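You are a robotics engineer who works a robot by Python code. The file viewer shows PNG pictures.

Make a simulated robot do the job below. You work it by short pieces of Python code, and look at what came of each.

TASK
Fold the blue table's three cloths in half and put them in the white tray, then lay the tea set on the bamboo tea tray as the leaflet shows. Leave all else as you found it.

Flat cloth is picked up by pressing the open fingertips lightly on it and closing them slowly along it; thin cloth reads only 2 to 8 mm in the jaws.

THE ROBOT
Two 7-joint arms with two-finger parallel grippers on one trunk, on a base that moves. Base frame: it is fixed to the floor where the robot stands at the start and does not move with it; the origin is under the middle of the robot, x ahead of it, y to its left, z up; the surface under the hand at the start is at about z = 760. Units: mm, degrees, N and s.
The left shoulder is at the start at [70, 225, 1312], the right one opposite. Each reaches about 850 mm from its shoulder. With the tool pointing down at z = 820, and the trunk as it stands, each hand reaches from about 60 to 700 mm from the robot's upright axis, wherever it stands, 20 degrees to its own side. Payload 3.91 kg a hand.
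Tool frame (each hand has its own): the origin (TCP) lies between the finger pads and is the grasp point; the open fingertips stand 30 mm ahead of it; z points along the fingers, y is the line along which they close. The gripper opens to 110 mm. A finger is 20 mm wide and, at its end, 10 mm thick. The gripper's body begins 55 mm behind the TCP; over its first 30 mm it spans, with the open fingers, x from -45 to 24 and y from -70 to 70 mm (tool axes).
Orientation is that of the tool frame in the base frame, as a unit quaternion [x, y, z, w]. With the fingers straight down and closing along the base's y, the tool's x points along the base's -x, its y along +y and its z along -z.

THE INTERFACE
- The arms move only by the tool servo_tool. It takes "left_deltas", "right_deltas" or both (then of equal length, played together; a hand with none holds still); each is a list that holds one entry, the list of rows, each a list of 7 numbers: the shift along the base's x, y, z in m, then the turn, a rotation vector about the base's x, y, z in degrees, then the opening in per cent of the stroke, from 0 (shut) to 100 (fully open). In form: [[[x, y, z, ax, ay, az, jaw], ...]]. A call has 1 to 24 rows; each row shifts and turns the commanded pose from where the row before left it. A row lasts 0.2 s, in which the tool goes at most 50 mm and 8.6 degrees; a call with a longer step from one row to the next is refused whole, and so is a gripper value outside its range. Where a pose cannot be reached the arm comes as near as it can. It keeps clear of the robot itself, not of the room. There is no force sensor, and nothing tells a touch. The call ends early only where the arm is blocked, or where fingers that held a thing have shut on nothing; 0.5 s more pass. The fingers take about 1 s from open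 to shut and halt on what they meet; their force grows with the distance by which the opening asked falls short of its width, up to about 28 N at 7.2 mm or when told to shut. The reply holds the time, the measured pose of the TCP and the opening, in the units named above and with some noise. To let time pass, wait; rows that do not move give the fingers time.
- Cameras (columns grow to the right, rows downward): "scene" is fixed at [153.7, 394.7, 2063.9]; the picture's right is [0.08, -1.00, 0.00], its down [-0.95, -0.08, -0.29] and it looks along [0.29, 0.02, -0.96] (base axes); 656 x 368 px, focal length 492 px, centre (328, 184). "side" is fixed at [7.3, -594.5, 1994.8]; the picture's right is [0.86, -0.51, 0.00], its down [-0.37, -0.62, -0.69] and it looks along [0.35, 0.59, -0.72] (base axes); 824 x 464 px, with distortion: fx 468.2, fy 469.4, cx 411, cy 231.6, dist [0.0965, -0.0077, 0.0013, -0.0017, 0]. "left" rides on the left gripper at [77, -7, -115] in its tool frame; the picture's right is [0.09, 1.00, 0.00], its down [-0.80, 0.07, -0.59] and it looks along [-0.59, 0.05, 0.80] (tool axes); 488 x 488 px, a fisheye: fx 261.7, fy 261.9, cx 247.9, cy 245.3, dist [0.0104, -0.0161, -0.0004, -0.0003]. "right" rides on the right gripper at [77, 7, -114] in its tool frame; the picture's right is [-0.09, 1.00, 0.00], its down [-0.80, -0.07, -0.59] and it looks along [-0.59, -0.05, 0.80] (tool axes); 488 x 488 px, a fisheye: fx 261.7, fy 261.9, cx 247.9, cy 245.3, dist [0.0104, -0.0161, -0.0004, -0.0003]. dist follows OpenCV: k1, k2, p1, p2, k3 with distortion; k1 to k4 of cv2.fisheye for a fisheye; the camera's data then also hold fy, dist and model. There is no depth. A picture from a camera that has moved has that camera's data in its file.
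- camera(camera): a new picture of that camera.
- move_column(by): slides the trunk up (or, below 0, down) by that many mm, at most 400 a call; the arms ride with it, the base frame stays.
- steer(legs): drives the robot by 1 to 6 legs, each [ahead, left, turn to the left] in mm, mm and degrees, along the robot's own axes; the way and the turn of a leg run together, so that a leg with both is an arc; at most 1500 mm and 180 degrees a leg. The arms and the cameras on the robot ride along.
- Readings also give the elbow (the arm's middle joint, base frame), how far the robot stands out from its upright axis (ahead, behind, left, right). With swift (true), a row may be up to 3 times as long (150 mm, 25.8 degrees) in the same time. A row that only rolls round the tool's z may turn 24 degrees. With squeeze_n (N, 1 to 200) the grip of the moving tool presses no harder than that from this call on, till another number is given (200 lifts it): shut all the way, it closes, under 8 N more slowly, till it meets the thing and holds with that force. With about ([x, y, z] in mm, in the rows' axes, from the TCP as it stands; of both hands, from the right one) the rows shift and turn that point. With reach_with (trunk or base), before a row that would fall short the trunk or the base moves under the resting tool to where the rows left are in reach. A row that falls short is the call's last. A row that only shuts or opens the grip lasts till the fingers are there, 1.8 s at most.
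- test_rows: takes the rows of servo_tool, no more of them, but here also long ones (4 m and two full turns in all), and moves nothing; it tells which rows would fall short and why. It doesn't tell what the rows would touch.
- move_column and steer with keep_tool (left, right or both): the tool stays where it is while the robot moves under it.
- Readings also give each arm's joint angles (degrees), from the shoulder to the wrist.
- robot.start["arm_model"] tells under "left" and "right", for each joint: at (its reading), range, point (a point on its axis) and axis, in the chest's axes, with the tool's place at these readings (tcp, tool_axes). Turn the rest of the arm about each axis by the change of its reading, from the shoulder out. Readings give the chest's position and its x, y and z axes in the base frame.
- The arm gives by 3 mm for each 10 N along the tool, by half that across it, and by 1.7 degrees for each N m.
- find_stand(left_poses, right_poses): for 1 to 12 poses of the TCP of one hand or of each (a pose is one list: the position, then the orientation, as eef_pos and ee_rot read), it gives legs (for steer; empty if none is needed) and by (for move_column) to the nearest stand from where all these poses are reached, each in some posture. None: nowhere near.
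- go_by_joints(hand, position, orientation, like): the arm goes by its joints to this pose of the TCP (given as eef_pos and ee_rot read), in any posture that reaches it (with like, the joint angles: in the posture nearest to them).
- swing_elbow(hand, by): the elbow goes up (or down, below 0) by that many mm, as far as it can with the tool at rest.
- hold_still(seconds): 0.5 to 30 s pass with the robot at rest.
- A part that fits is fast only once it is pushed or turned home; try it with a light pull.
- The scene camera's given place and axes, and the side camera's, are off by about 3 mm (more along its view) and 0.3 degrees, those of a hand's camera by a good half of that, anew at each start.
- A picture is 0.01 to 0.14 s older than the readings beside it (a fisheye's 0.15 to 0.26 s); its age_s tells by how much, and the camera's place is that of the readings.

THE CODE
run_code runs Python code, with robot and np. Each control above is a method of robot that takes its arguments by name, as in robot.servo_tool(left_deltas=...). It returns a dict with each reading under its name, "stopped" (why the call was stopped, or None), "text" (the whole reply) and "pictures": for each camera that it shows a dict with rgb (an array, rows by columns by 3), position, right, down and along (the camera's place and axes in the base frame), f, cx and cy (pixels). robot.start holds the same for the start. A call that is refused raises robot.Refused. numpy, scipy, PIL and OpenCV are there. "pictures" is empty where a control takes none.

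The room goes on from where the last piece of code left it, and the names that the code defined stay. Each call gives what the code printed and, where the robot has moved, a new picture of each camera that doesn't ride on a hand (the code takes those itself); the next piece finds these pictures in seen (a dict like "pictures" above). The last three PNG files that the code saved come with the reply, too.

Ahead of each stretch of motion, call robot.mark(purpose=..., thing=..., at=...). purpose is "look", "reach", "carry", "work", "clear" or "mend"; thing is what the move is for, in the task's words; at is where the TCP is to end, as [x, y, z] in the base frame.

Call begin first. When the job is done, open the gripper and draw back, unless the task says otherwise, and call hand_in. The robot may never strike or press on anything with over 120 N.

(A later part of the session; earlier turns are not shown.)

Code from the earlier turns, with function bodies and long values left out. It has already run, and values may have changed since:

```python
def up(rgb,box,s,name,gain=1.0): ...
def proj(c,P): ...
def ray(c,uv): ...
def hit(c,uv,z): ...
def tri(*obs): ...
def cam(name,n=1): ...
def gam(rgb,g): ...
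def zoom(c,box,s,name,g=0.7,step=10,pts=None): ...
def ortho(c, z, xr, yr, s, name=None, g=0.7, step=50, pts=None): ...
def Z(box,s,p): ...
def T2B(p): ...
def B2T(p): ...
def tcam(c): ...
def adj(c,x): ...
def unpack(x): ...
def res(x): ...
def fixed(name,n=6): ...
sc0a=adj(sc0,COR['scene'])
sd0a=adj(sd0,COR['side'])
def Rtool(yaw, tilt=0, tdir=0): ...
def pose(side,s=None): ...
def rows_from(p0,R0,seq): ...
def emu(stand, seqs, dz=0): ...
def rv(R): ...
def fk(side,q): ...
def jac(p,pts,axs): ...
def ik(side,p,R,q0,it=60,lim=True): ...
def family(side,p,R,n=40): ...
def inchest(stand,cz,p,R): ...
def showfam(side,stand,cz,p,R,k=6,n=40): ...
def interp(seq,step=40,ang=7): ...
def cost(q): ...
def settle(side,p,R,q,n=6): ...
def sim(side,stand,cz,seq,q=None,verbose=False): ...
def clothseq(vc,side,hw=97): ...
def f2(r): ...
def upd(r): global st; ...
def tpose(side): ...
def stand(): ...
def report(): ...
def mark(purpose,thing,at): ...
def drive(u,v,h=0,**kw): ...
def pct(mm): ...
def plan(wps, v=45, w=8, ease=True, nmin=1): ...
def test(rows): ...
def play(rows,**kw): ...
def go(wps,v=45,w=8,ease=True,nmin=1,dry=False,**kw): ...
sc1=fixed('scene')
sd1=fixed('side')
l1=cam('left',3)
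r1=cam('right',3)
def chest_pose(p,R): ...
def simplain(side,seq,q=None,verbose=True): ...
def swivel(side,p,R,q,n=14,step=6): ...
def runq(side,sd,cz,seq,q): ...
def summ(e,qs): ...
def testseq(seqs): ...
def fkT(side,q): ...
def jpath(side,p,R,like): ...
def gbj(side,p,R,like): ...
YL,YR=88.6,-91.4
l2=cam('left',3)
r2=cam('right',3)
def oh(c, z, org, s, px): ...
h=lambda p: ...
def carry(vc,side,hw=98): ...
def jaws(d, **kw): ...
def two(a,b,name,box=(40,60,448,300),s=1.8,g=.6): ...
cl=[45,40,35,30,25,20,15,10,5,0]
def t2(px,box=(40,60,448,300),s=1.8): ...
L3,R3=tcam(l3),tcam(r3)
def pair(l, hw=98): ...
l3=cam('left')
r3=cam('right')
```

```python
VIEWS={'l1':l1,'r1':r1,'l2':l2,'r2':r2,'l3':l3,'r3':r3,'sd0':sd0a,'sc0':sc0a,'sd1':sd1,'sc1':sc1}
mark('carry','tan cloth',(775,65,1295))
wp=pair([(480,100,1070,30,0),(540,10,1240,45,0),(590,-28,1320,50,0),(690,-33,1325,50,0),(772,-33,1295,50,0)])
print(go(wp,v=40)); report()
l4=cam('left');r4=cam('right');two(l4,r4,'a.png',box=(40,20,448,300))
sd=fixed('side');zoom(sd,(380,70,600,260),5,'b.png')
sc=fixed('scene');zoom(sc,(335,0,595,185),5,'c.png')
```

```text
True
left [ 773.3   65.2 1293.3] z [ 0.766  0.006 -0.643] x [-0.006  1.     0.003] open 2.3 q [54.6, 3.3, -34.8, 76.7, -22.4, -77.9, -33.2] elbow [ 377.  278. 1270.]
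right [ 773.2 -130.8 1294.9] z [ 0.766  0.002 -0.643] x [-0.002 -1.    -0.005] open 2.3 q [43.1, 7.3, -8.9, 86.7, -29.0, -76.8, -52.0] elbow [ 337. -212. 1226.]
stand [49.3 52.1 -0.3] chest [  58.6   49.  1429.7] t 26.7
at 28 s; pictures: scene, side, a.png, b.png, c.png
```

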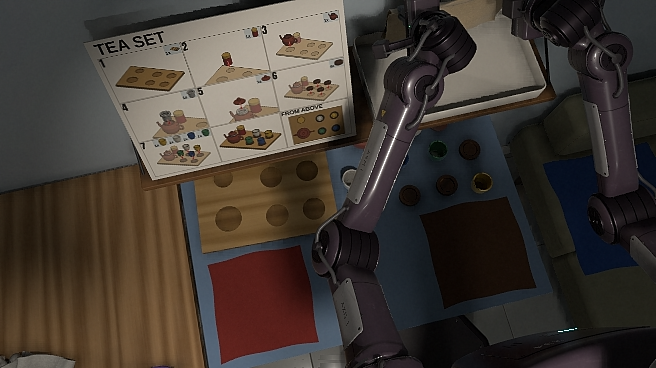

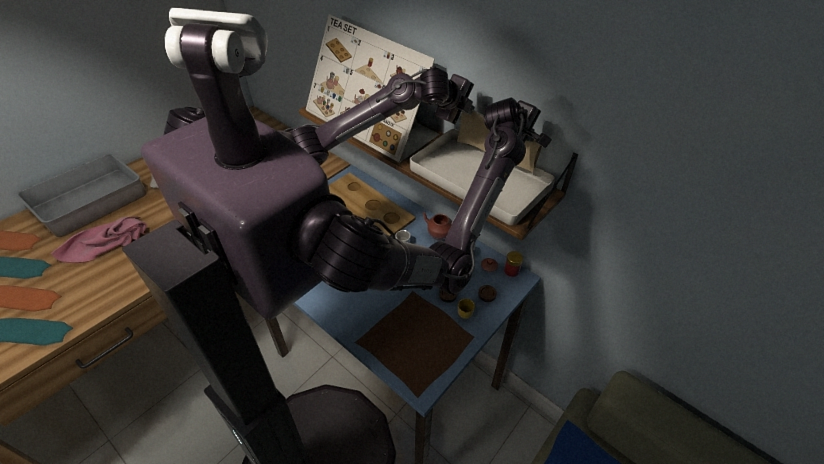

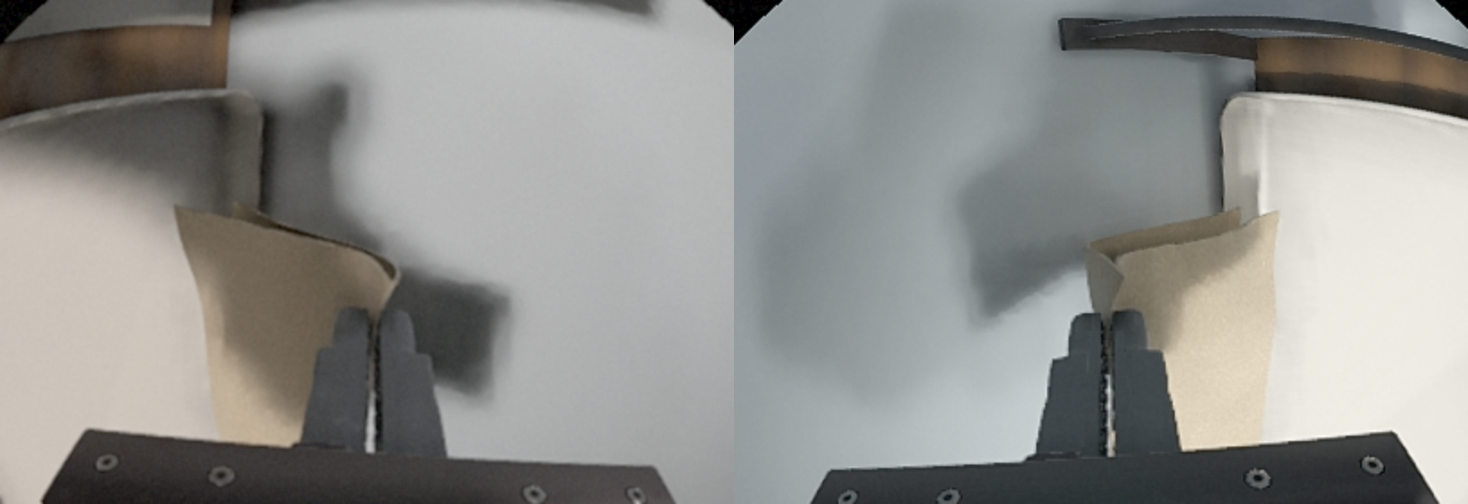

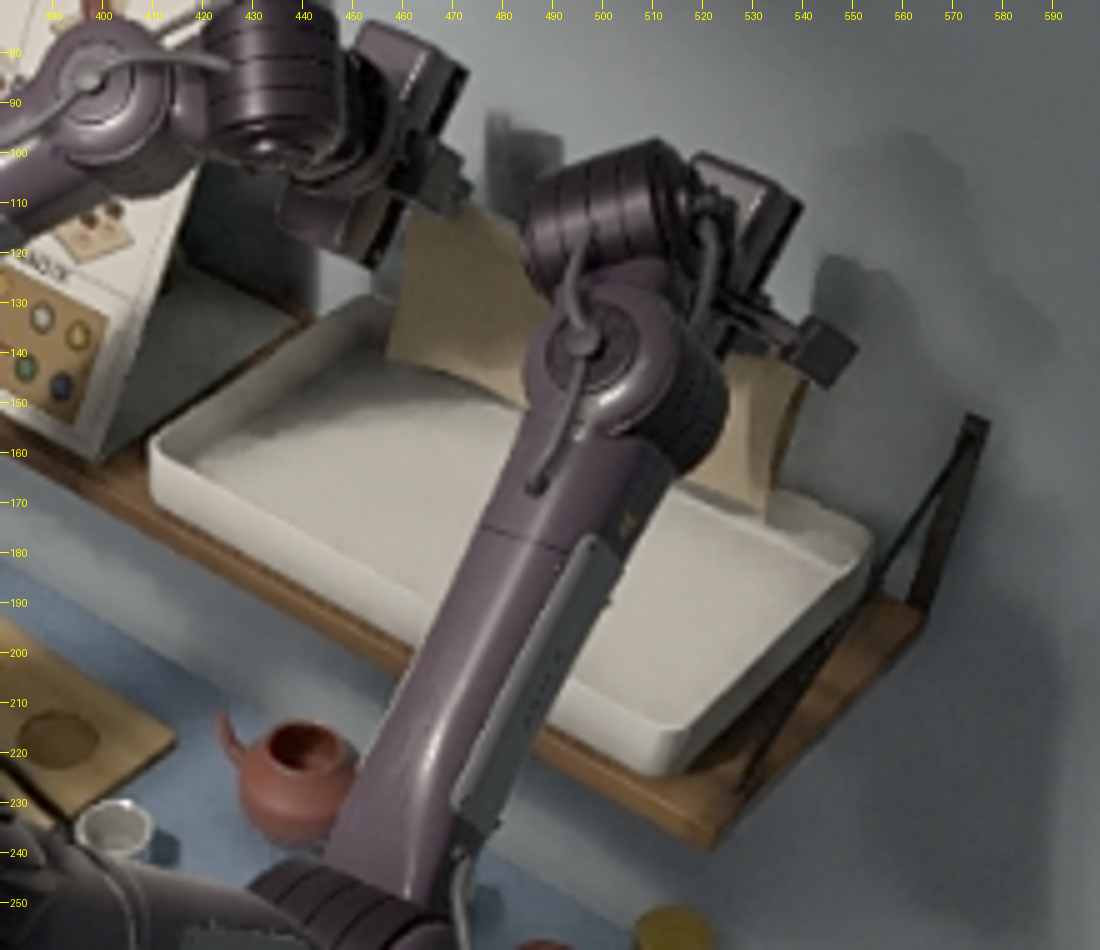

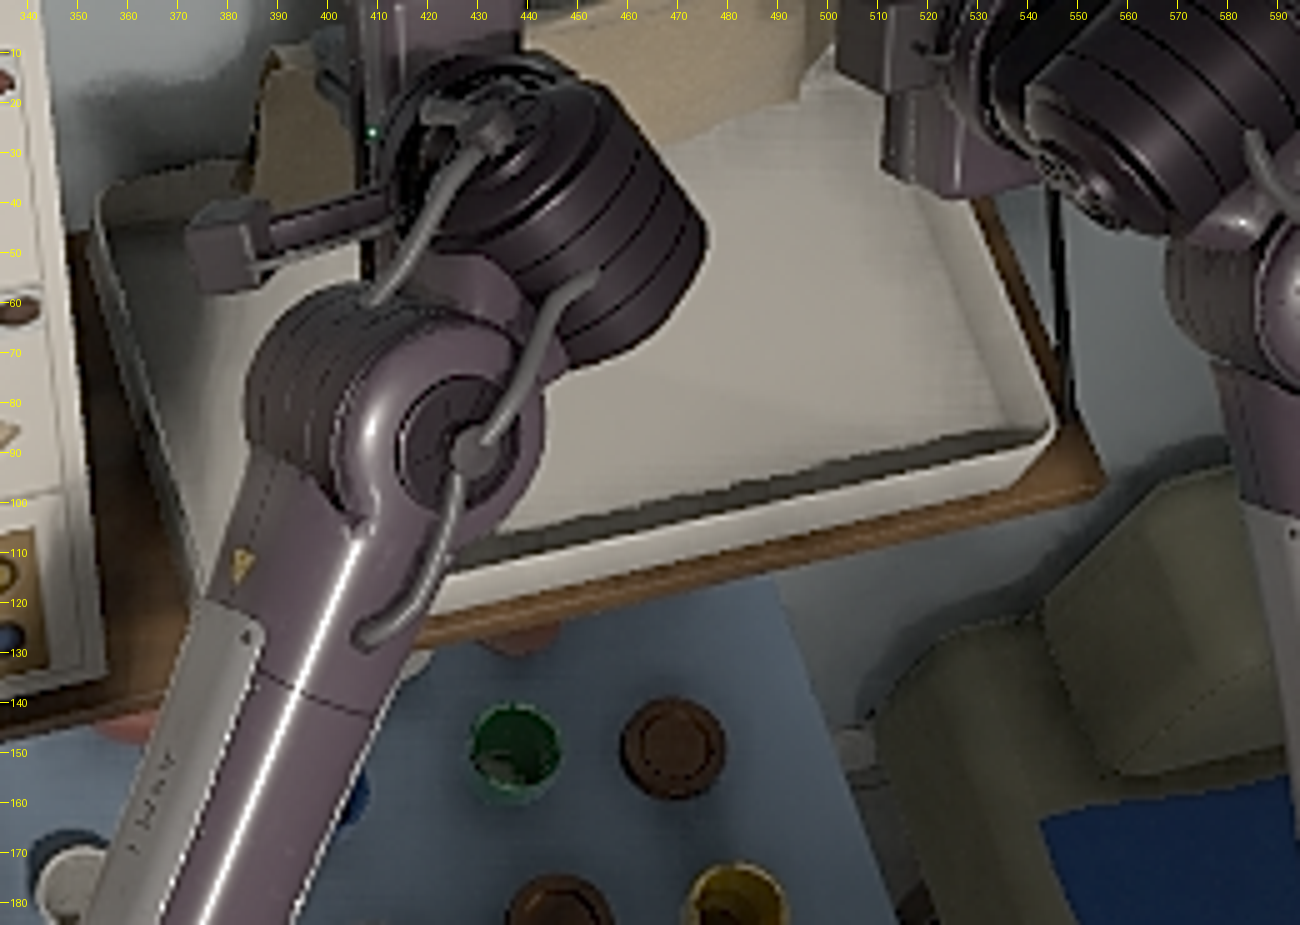

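```python
L4,R4,SD,SC=map(tcam,(l4,r4,sd,sc)); bx=(40,20,448,300)
print('near L corner',tri((L4,t2((174,204),bx)),(SD,Z((380,70),5,(386,358)))))
print('near R corner',tri((R4,t2((1280,210),bx)),(SD,Z((380,70),5,(767,516))),(SC,Z((335,0),5,(799,101)))))
print('far L',hit(L4,t2((237,202),bx),1175),'far R',hit(R4,t2((1240,206),bx),1172))
SD0,SC0=tcam(sd0a),tcam(sc0a)
print('rim BL',tri((L4,t2((254,96),bx)),(SD0,Z((390,110),6,(380,114))),(SC0,Z((335,0),6,(113,230)))))
print('rim BR',tri((R4,t2((1228,100),bx)),(SD0,Z((390,110),6,(988,400))),(SC0,Z((335,0),6,(1066,34)))))
def rect(u0,u1,v0,v1,z,n=30):
    t=np.linspace(0,1,n)[:,None]; c=np.array([[u0,v0,z],[u1,v0,z],[u1,v1,z],[u0,v1,z],[u0,v0,z]],float)
    return np.vstack([a+(b-a)*t for a,b in zip(c,c[1:])])
pts=np.vstack([rect(629,835,-212,146,1160),rect(635,829,-206,140,1123)])
zoom(L4,(0,0,488,300),2.8,'a.png',pts=pts,step=20);zoom(R4,(0,0,488,300),2.8,'b.png',pts=pts,step=20);zoom(SD0,(390,110,600,250),6,'c.png',pts=pts)
```

```text
near L corner (array([ 787.6,   94.1, 1157.2]), [[1.7, 0.7], [-0.5, 0.3]])
near R corner (array([ 800.8, -157.2, 1164.4]), [[-2.5, -1.4], [-0.6, 0.1], [0.2, 0.5]])
far L [ 810.41431925   93.9556252  1175.        ] far R [ 816.55809095 -156.40599501 1172.        ]
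rim BL (array([ 833.6,  143.5, 1156.5]), [[0.7, 2.0], [-0.3, 0.0], [-0.6, 0.2]])
rim BR (array([ 829.9, -208.4, 1161.4]), [[0.2, 0.7], [0.0, 0.2], [0.2, -0.3]])
at 28 s; pictures: a.png, b.png, c.png
```

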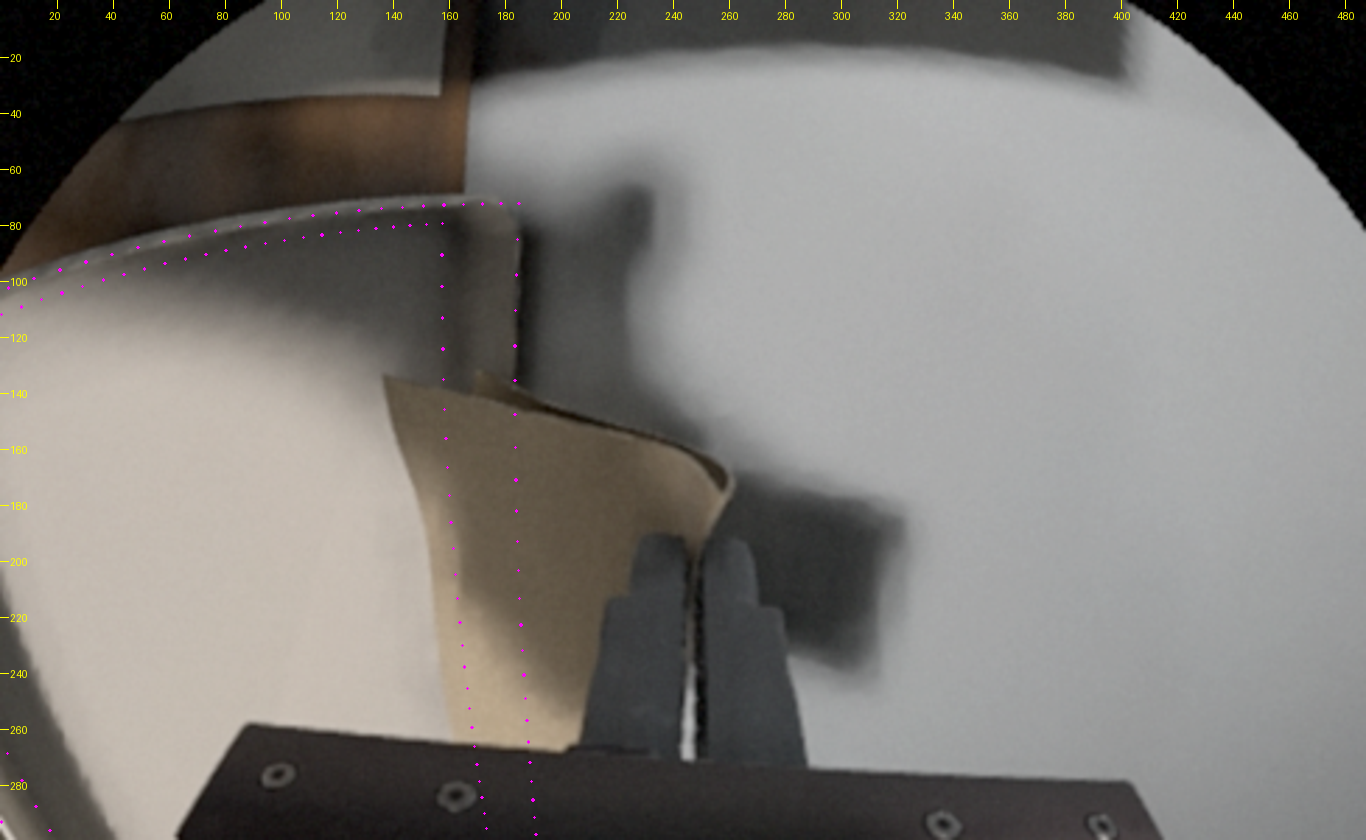

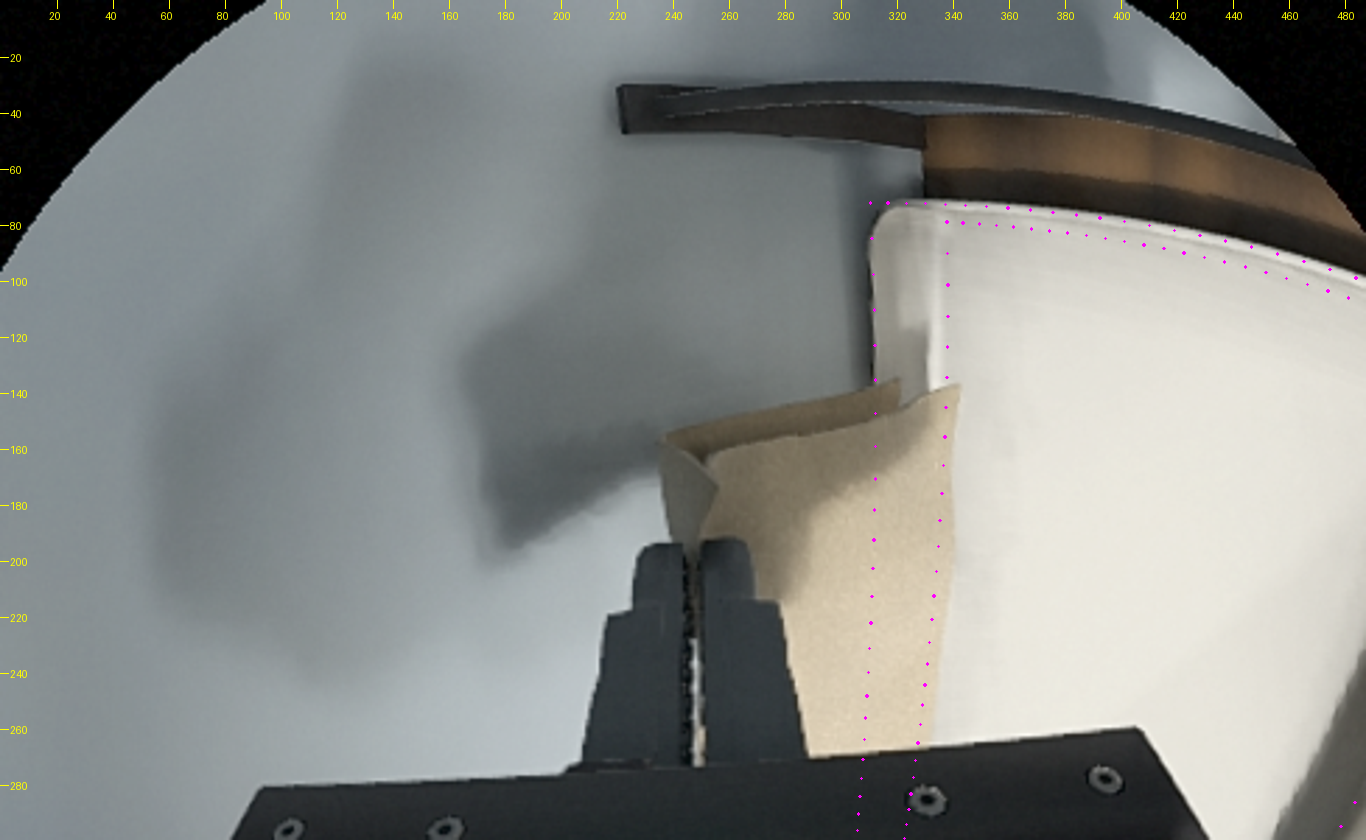

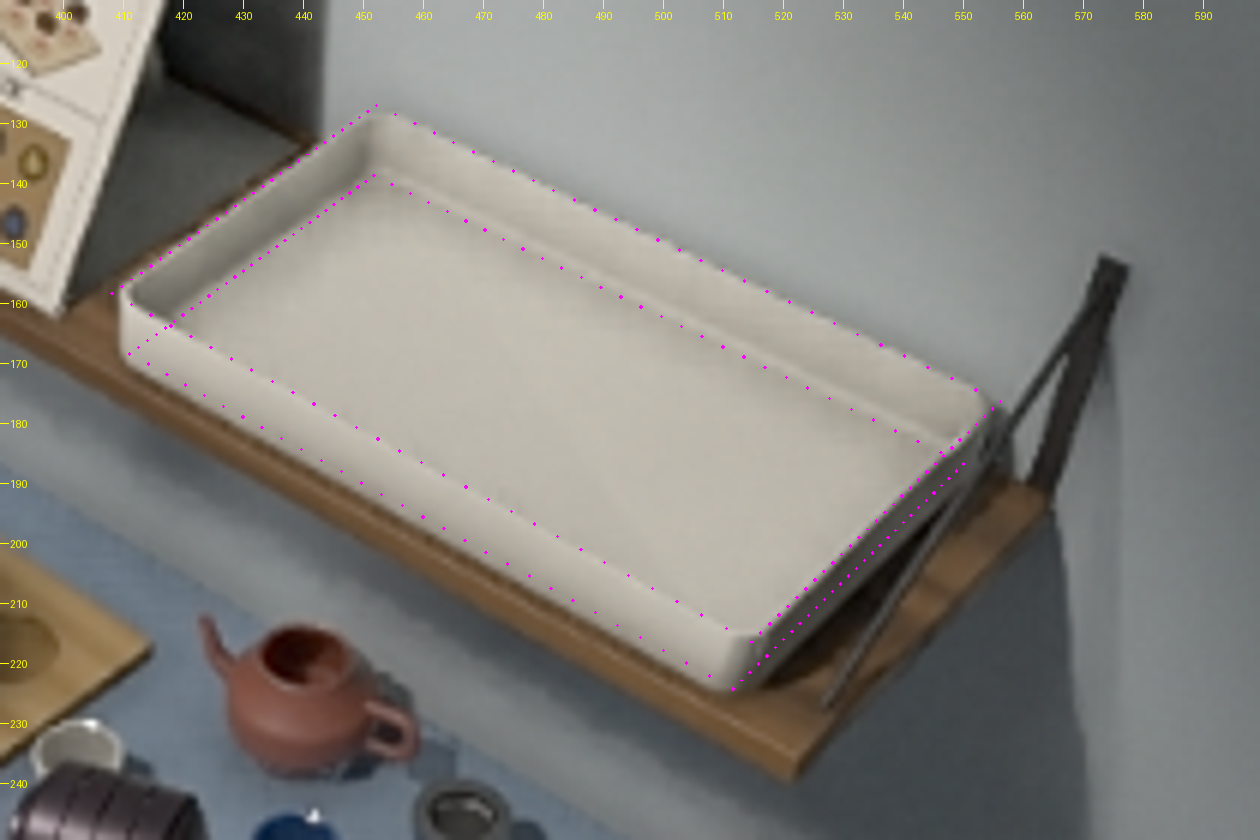

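```python
def tips(l,vc=-33,hw=98):
    return pair([(u-30*np.sin(np.radians(t)),vc,z+30*np.cos(np.radians(t)),t,j) for u,z,t,j in l],hw)
mark('carry','tan cloth',(668,65,1164))
print(go(tips([(801,1250,50,0),(780,1230,49,0),(746,1200,47,0),(713,1168,44,0),(688,1142,42,0)]),v=14)); report()
l4=cam('left');r4=cam('right');two(l4,r4,'a.png',box=(40,20,448,300))
sd=fixed('side');zoom(sd,(380,70,600,260),5,'b.png')
sc=fixed('scene');zoom(sc,(335,0,595,185),5,'c.png')
```

```text
True
left [ 666.8   64.4 1165.4] z [ 0.668 -0.003 -0.744] x [0.005 1.    0.   ] open 2.3 q [34.9, 10.5, -40.1, 94.4, -21.6, -81.5, -27.3] elbow [ 306.  315. 1195.]
right [ 667.3 -130.7 1164.6] z [ 0.669  0.005 -0.743] x [ 0.006 -1.    -0.002] open 2.3 q [18.8, 10.7, -8.7, 103.9, -31.2, -77.0, -47.6] elbow [ 233. -229. 1157.]
stand [49.3 52.1 -0.3] chest [  57.1   48.9 1429.7] t 31.7
at 32 s; pictures: scene, side, a.png, b.png, c.png
```

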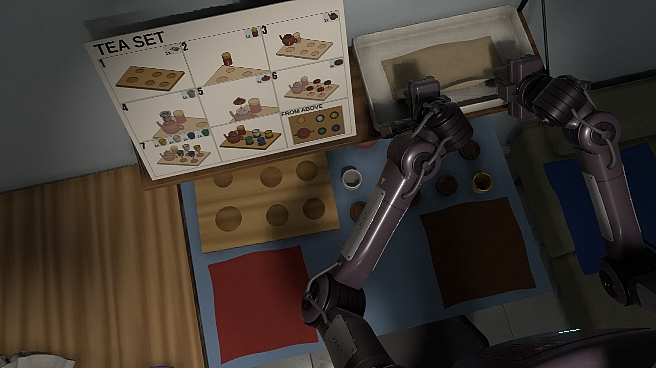

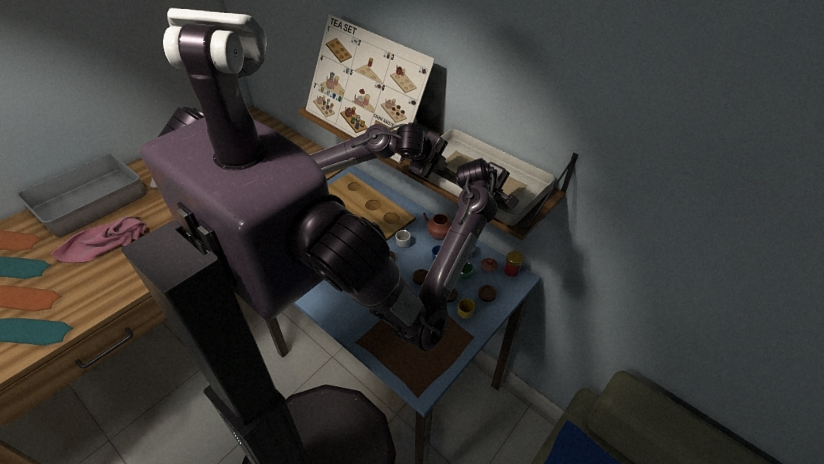

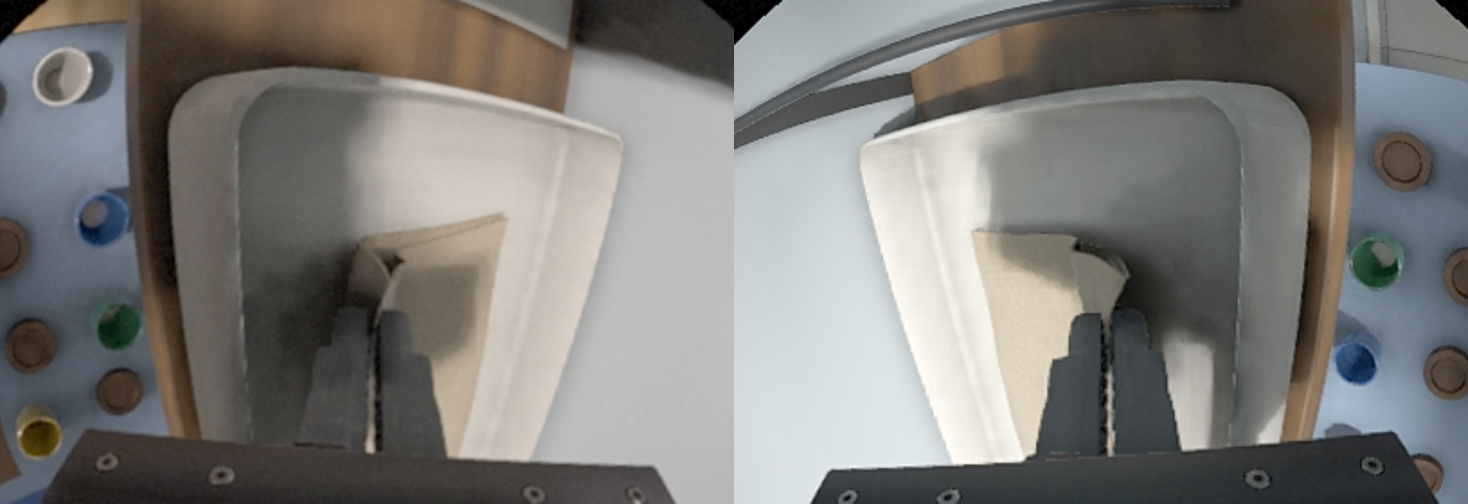

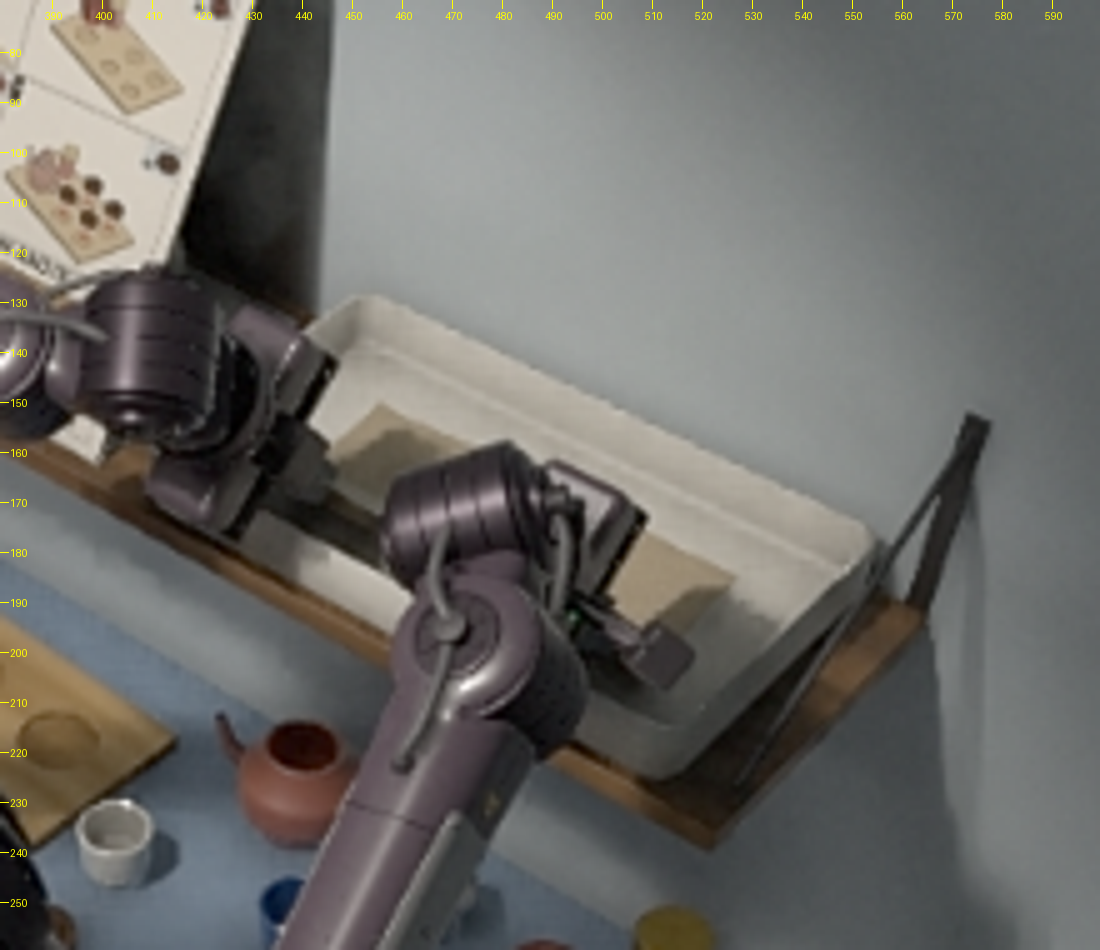

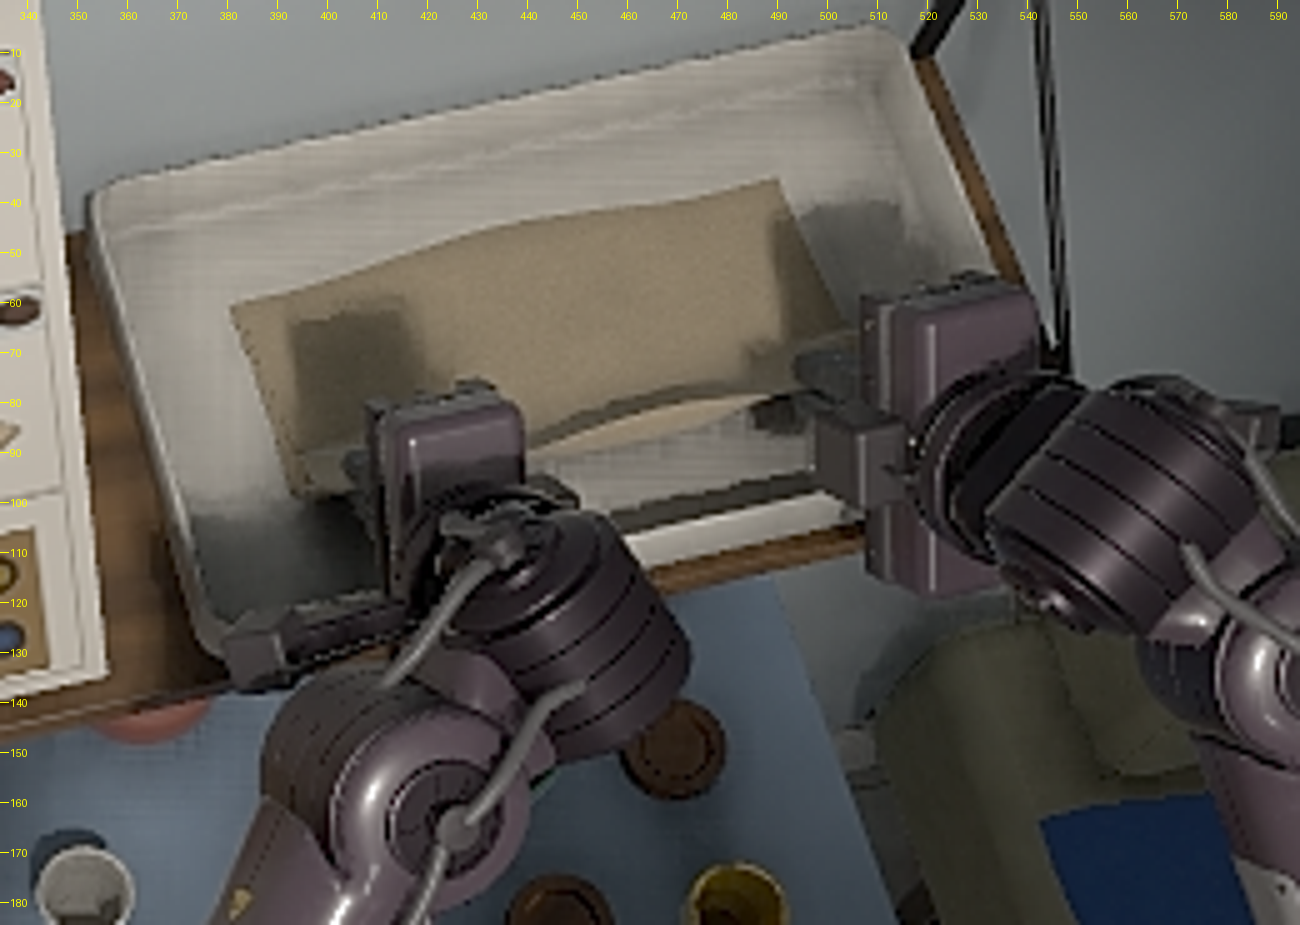

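```python
L4,R4,SD,SC=map(tcam,(l4,r4,sd,sc))
print('L corner',tri((L4,t2((505,214),bx)),(SD,Z((380,70),5,(381,403))),(SC,Z((335,0),5,(229,307)))))
print('R corner',tri((R4,t2((974,230),bx)),(SD,Z((380,70),5,(736,578))),(SC,Z((335,0),5,(779,179)))))
ortho(SC,1126,(600,850),(-230,170),3.2,'a.png',step=25)
two(l4,r4,'b.png',box=(170,110,330,250),s=4.5)
```

```text
L corner (array([ 786.6,   93.9, 1124.9]), [[-0.2, 1.7], [-0.4, 0.3], [-0.5, -0.6]])
R corner (array([ 788.5, -155.7, 1127. ]), [[-0.3, 0.4], [0.2, 0.1], [-0.1, 0.1]])
at 32 s; pictures: a.png, b.png
```

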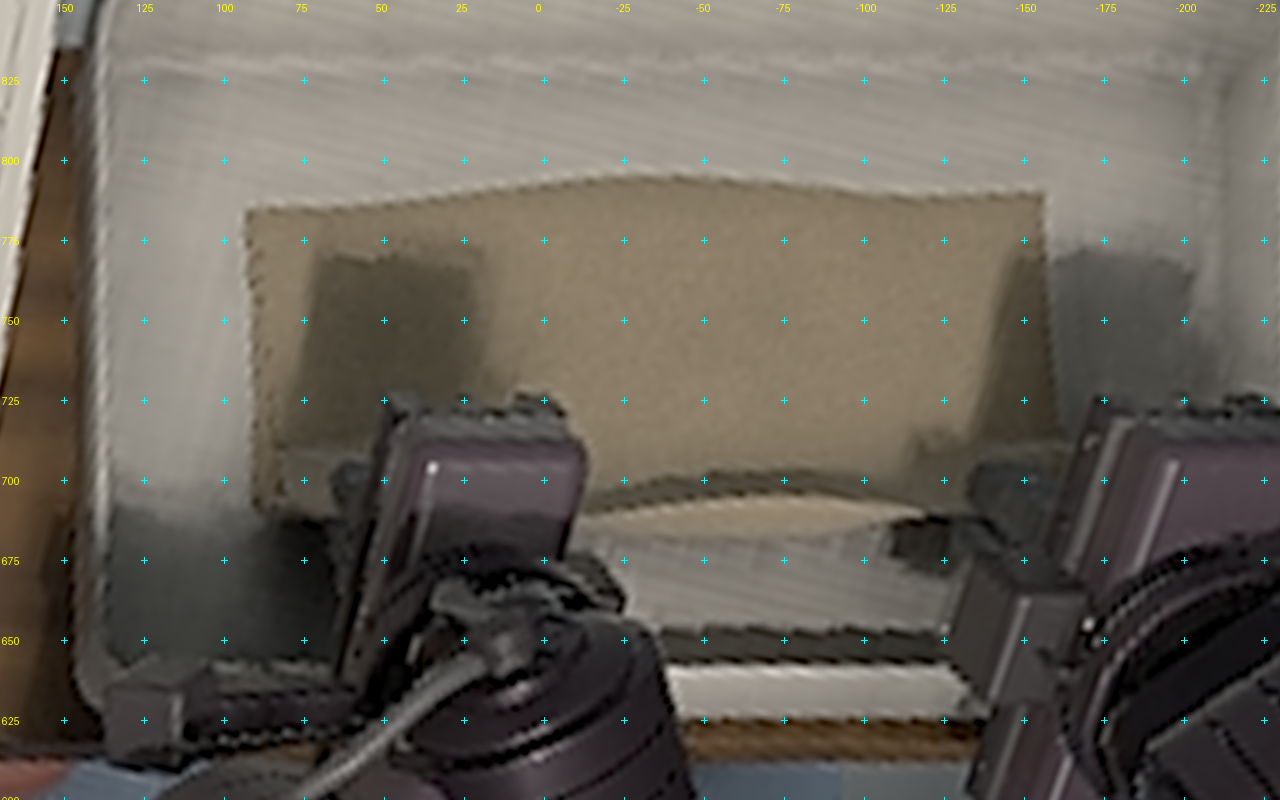

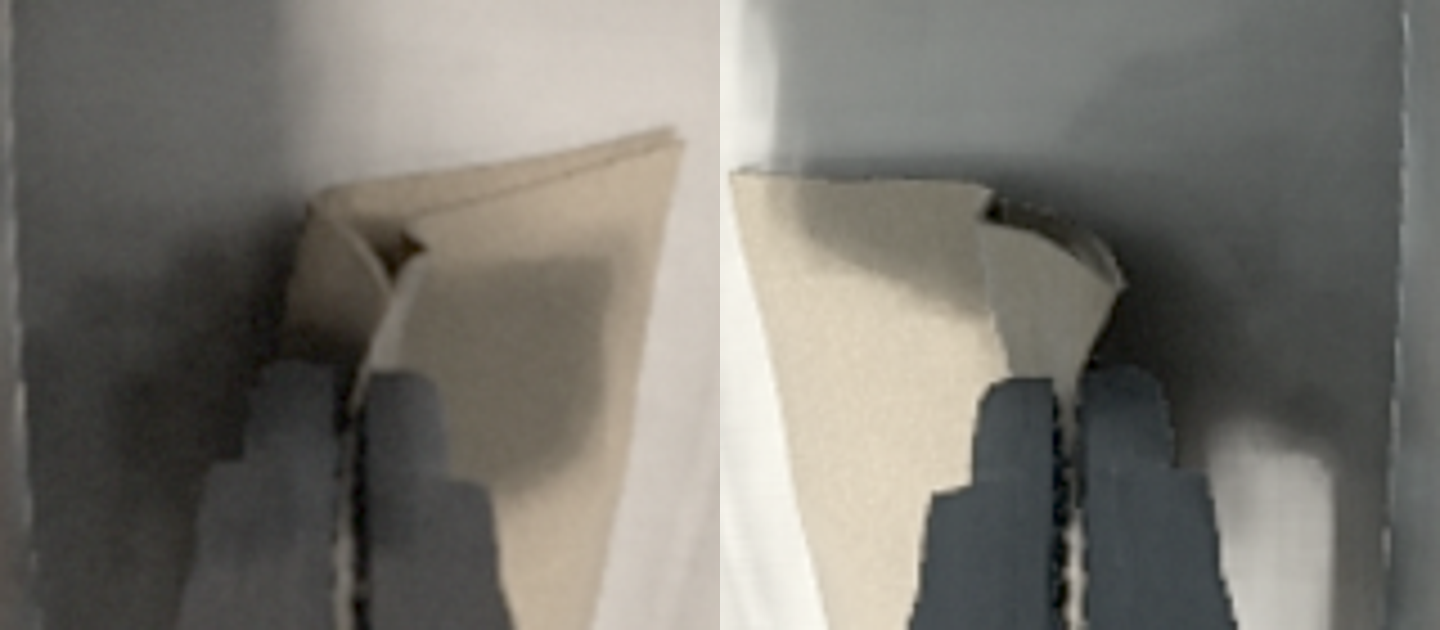

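```python
mark('carry','tan cloth',(654,65,1172))
print(go(tips([(673,1149,38,0)]),v=8))
mark('clear','tan cloth',(600,65,1235))
print(jaws({'left':[13],'right':[13]})); report()
print(go(tips([(660,1168,38,13),(630,1200,40,20),(590,1205,42,30)]),v=20)); report()
l4=cam('left');r4=cam('right');two(l4,r4,'a.png',box=(40,20,448,300))
sd=fixed('side');zoom(sd,(380,70,600,260),5,'b.png')
sc=fixed('scene');ortho(tcam(sc),1126,(600,850),(-230,170),3.2,'c.png',step=25)
```

```text
True
True
left [ 653.7   65.2 1172.8] z [ 0.62   0.005 -0.784] x [-0.002  1.     0.005] open 13.3 q [32.3, 6.2, -34.7, 95.8, -24.5, -87.3, -30.0] elbow [ 297.  294. 1186.]
right [ 654.3 -131.8 1172.6] z [ 0.616 -0.002 -0.788] x [-0.001 -1.     0.001] open 13.3 q [18.9, 4.4, -3.6, 105.2, -35.4, -84.5, -50.2] elbow [ 235. -198. 1153.]
stand [49.3 52.1 -0.3] chest [  57.2   49.  1429.7] t 33.4
True
left [ 571.    65.5 1227.2] z [ 0.662 -0.005 -0.749] x [ 0.003  1.    -0.004] open 28.3 q [25.1, 6.7, -35.1, 116.0, -26.1, -99.7, -28.3] elbow [ 265.  297. 1166.]
right [ 570.9 -130.5 1227.6] z [ 0.666 -0.002 -0.746] x [ 0.004 -1.     0.006] open 28.3 q [8.6, -4.8, 1.6, 127.0, -39.8, -94.6, -54.9] elbow [ 184. -152. 1137.]
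stand [49.3 52.1 -0.3] chest [  56.7   49.2 1429.7] t 35.4
at 35 s; pictures: scene, side, a.png, b.png, c.png
```

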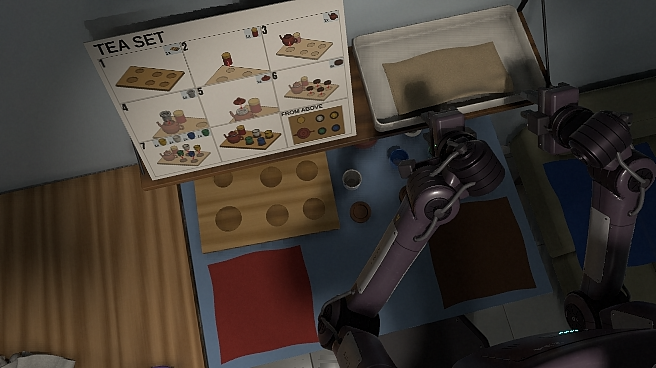

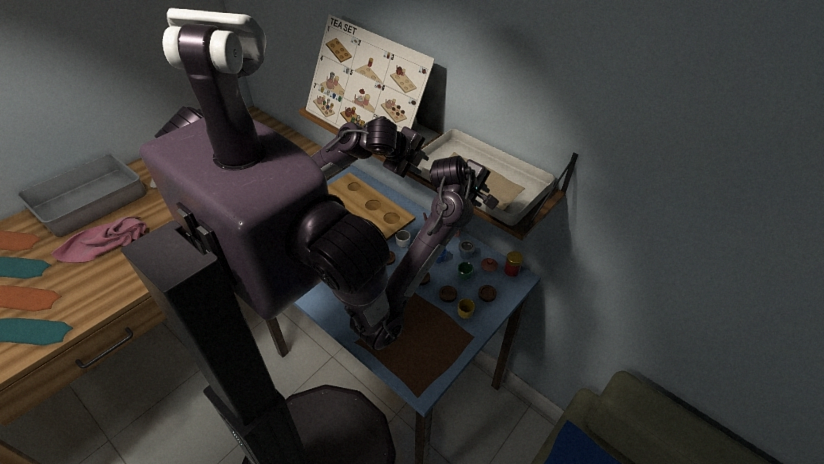

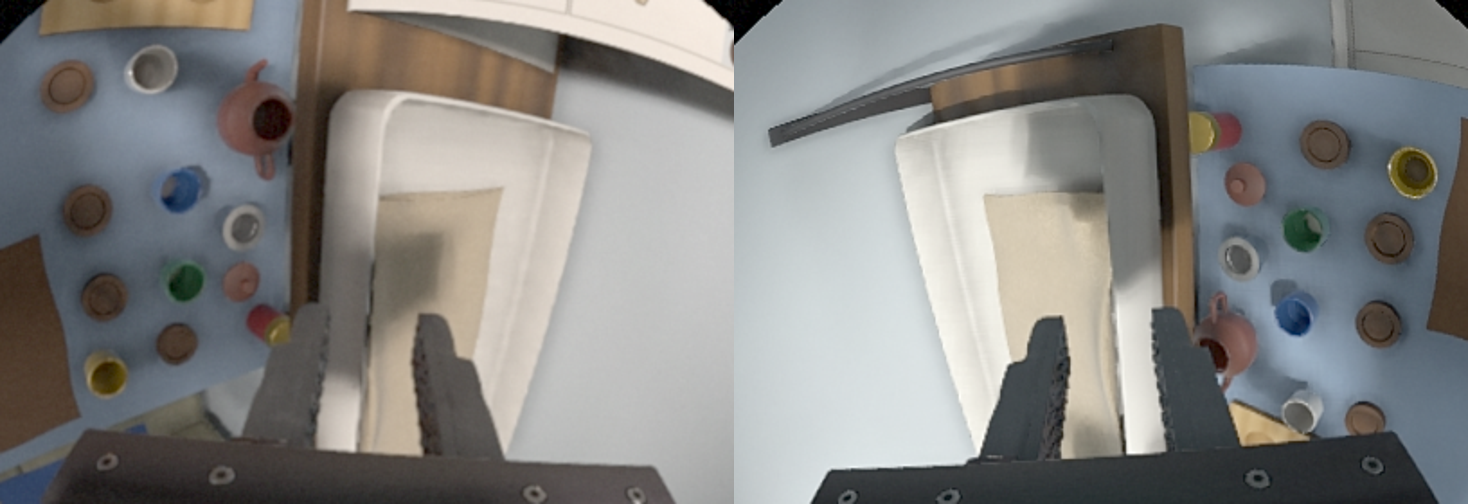

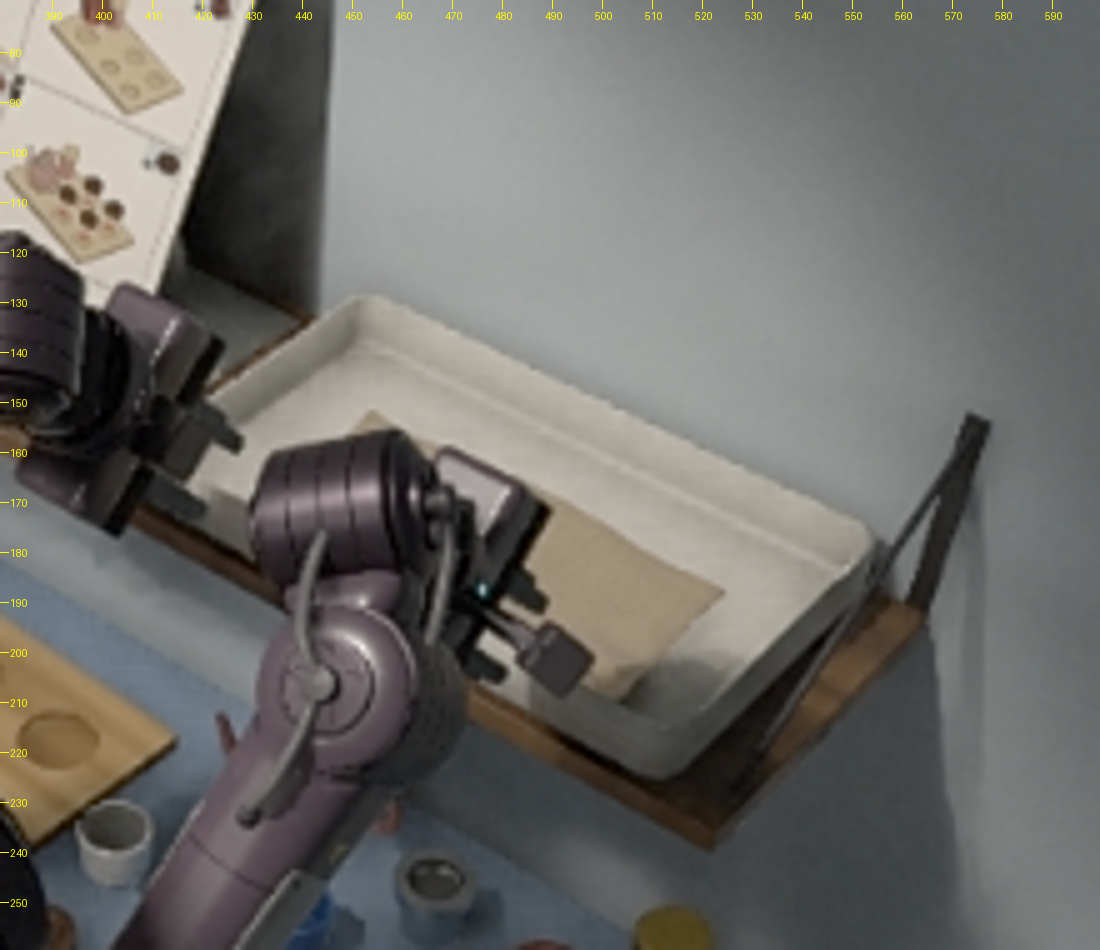

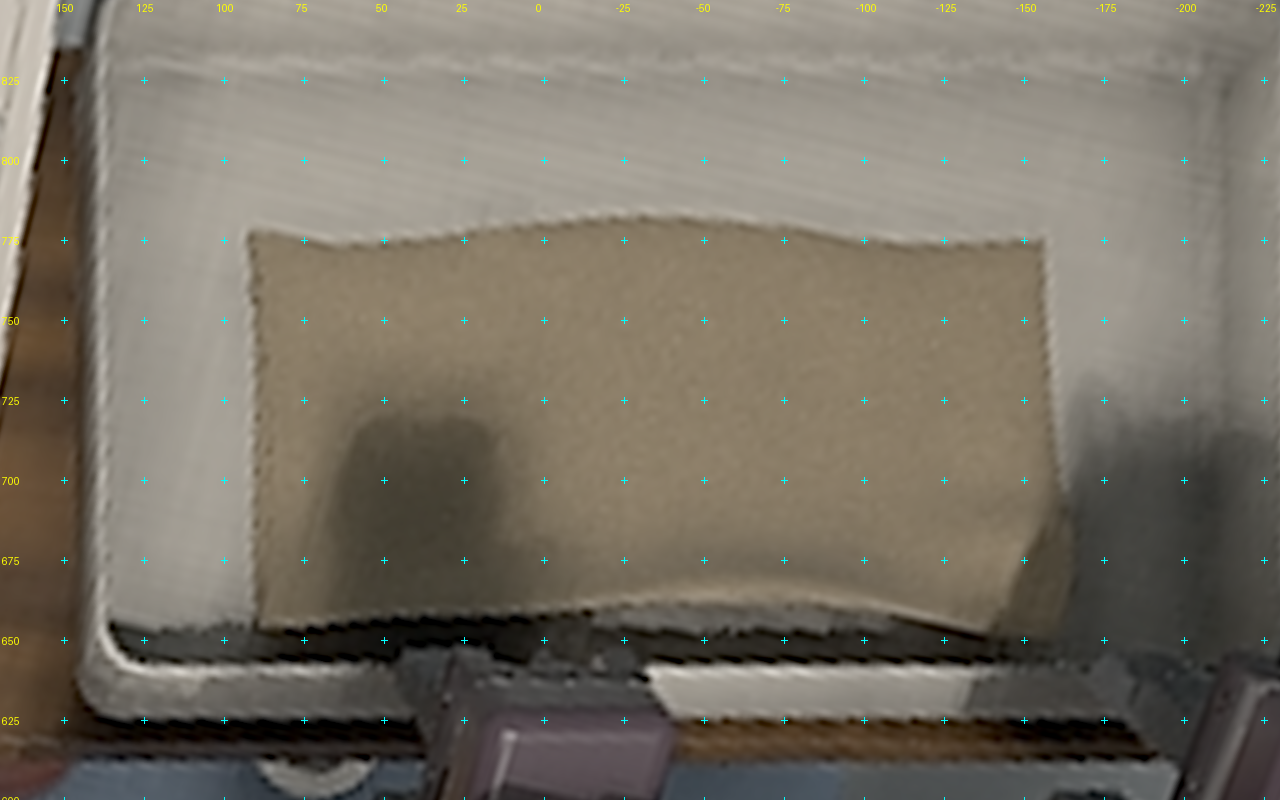

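```python
VIEWS['l5']=l4;VIEWS['r5']=r4
def topick(vc,z,j): return {'left':((381.7,vc+98,z),Rtool(YL),j),'right':((376.7,vc-98,z),Rtool(YR),j)}
def cat(*ws):
    out={}
    for w in ws:
        for s,x in w.items(): out.setdefault(s,[]).extend(x if isinstance(x,list) else [x])
    return out
def strip(w): return {s:[(p,R) for p,R,j in l] for s,l in w.items()}
vb=-100.5
down=cat(pair([(535,-45,1150,38,40),(470,-75,1020,22,50),(400,-97,895,5,50)]),topick(vb,822,50))
upw=pair([(381,vb,860,1,0),(398,vb,920,8,0),(490,-80,1050,28,0),(555,-55,1200,45,0),(600,-36,1315,52,0),(690,-33,1325,50,0),(777,-33,1295,50,0)])
lay=tips([(805,1252,50,0),(784,1233,49,0),(748,1204,47,0),(713,1175,43,0),(680,1152,38,0)])
print(testseq(strip(cat(down,topick(vb,789,50),upw,lay))))
```

```text
every row is in reach
at 35 s; pictures: scene, side
```

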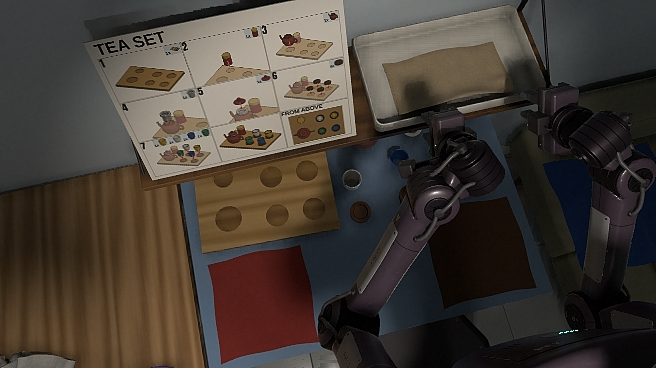

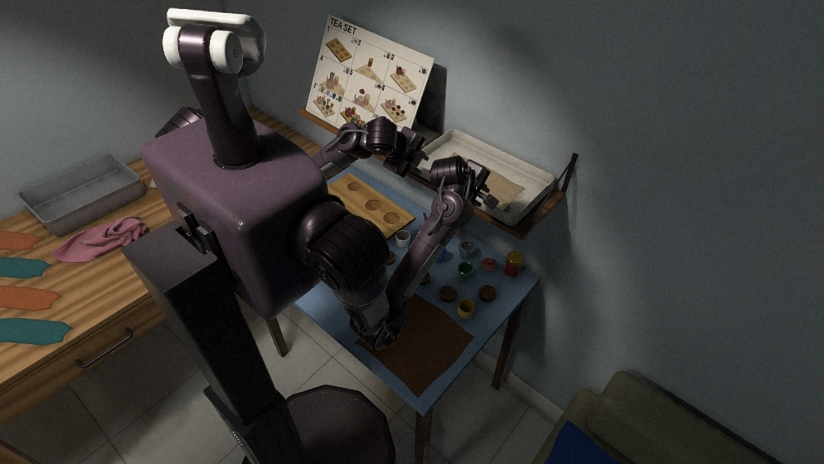

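```python
mark('reach','brown cloth',(377,-198.5,790))
print(go(cat(down,topick(vb,789.3,50)),v=[45,45,45,35,12])); report()
l3=cam('left');r3=cam('right');two(l3,r3,'a.png')
```

```text
True
left [380.5  -2.5 791.6] z [ 0.005  0.006 -1.   ] x [0.025 1.    0.006] open 50.4 q [10.4, -0.2, -53.5, 61.4, -19.7, -66.6, -19.8] elbow [ 189.  257. 1137.]
right [ 375.6 -199.6  791.7] z [ 0.003 -0.    -1.   ] x [-0.03 -1.    0.  ] open 50.4 q [-14.9, 14.7, -5.7, 83.2, -28.9, -63.4, -52.8] elbow [  64. -250. 1144.]
stand [49.3 52.1 -0.3] chest [  53.3   48.8 1430.2] t 38.6
at 39 s; pictures: scene, side, a.png
```

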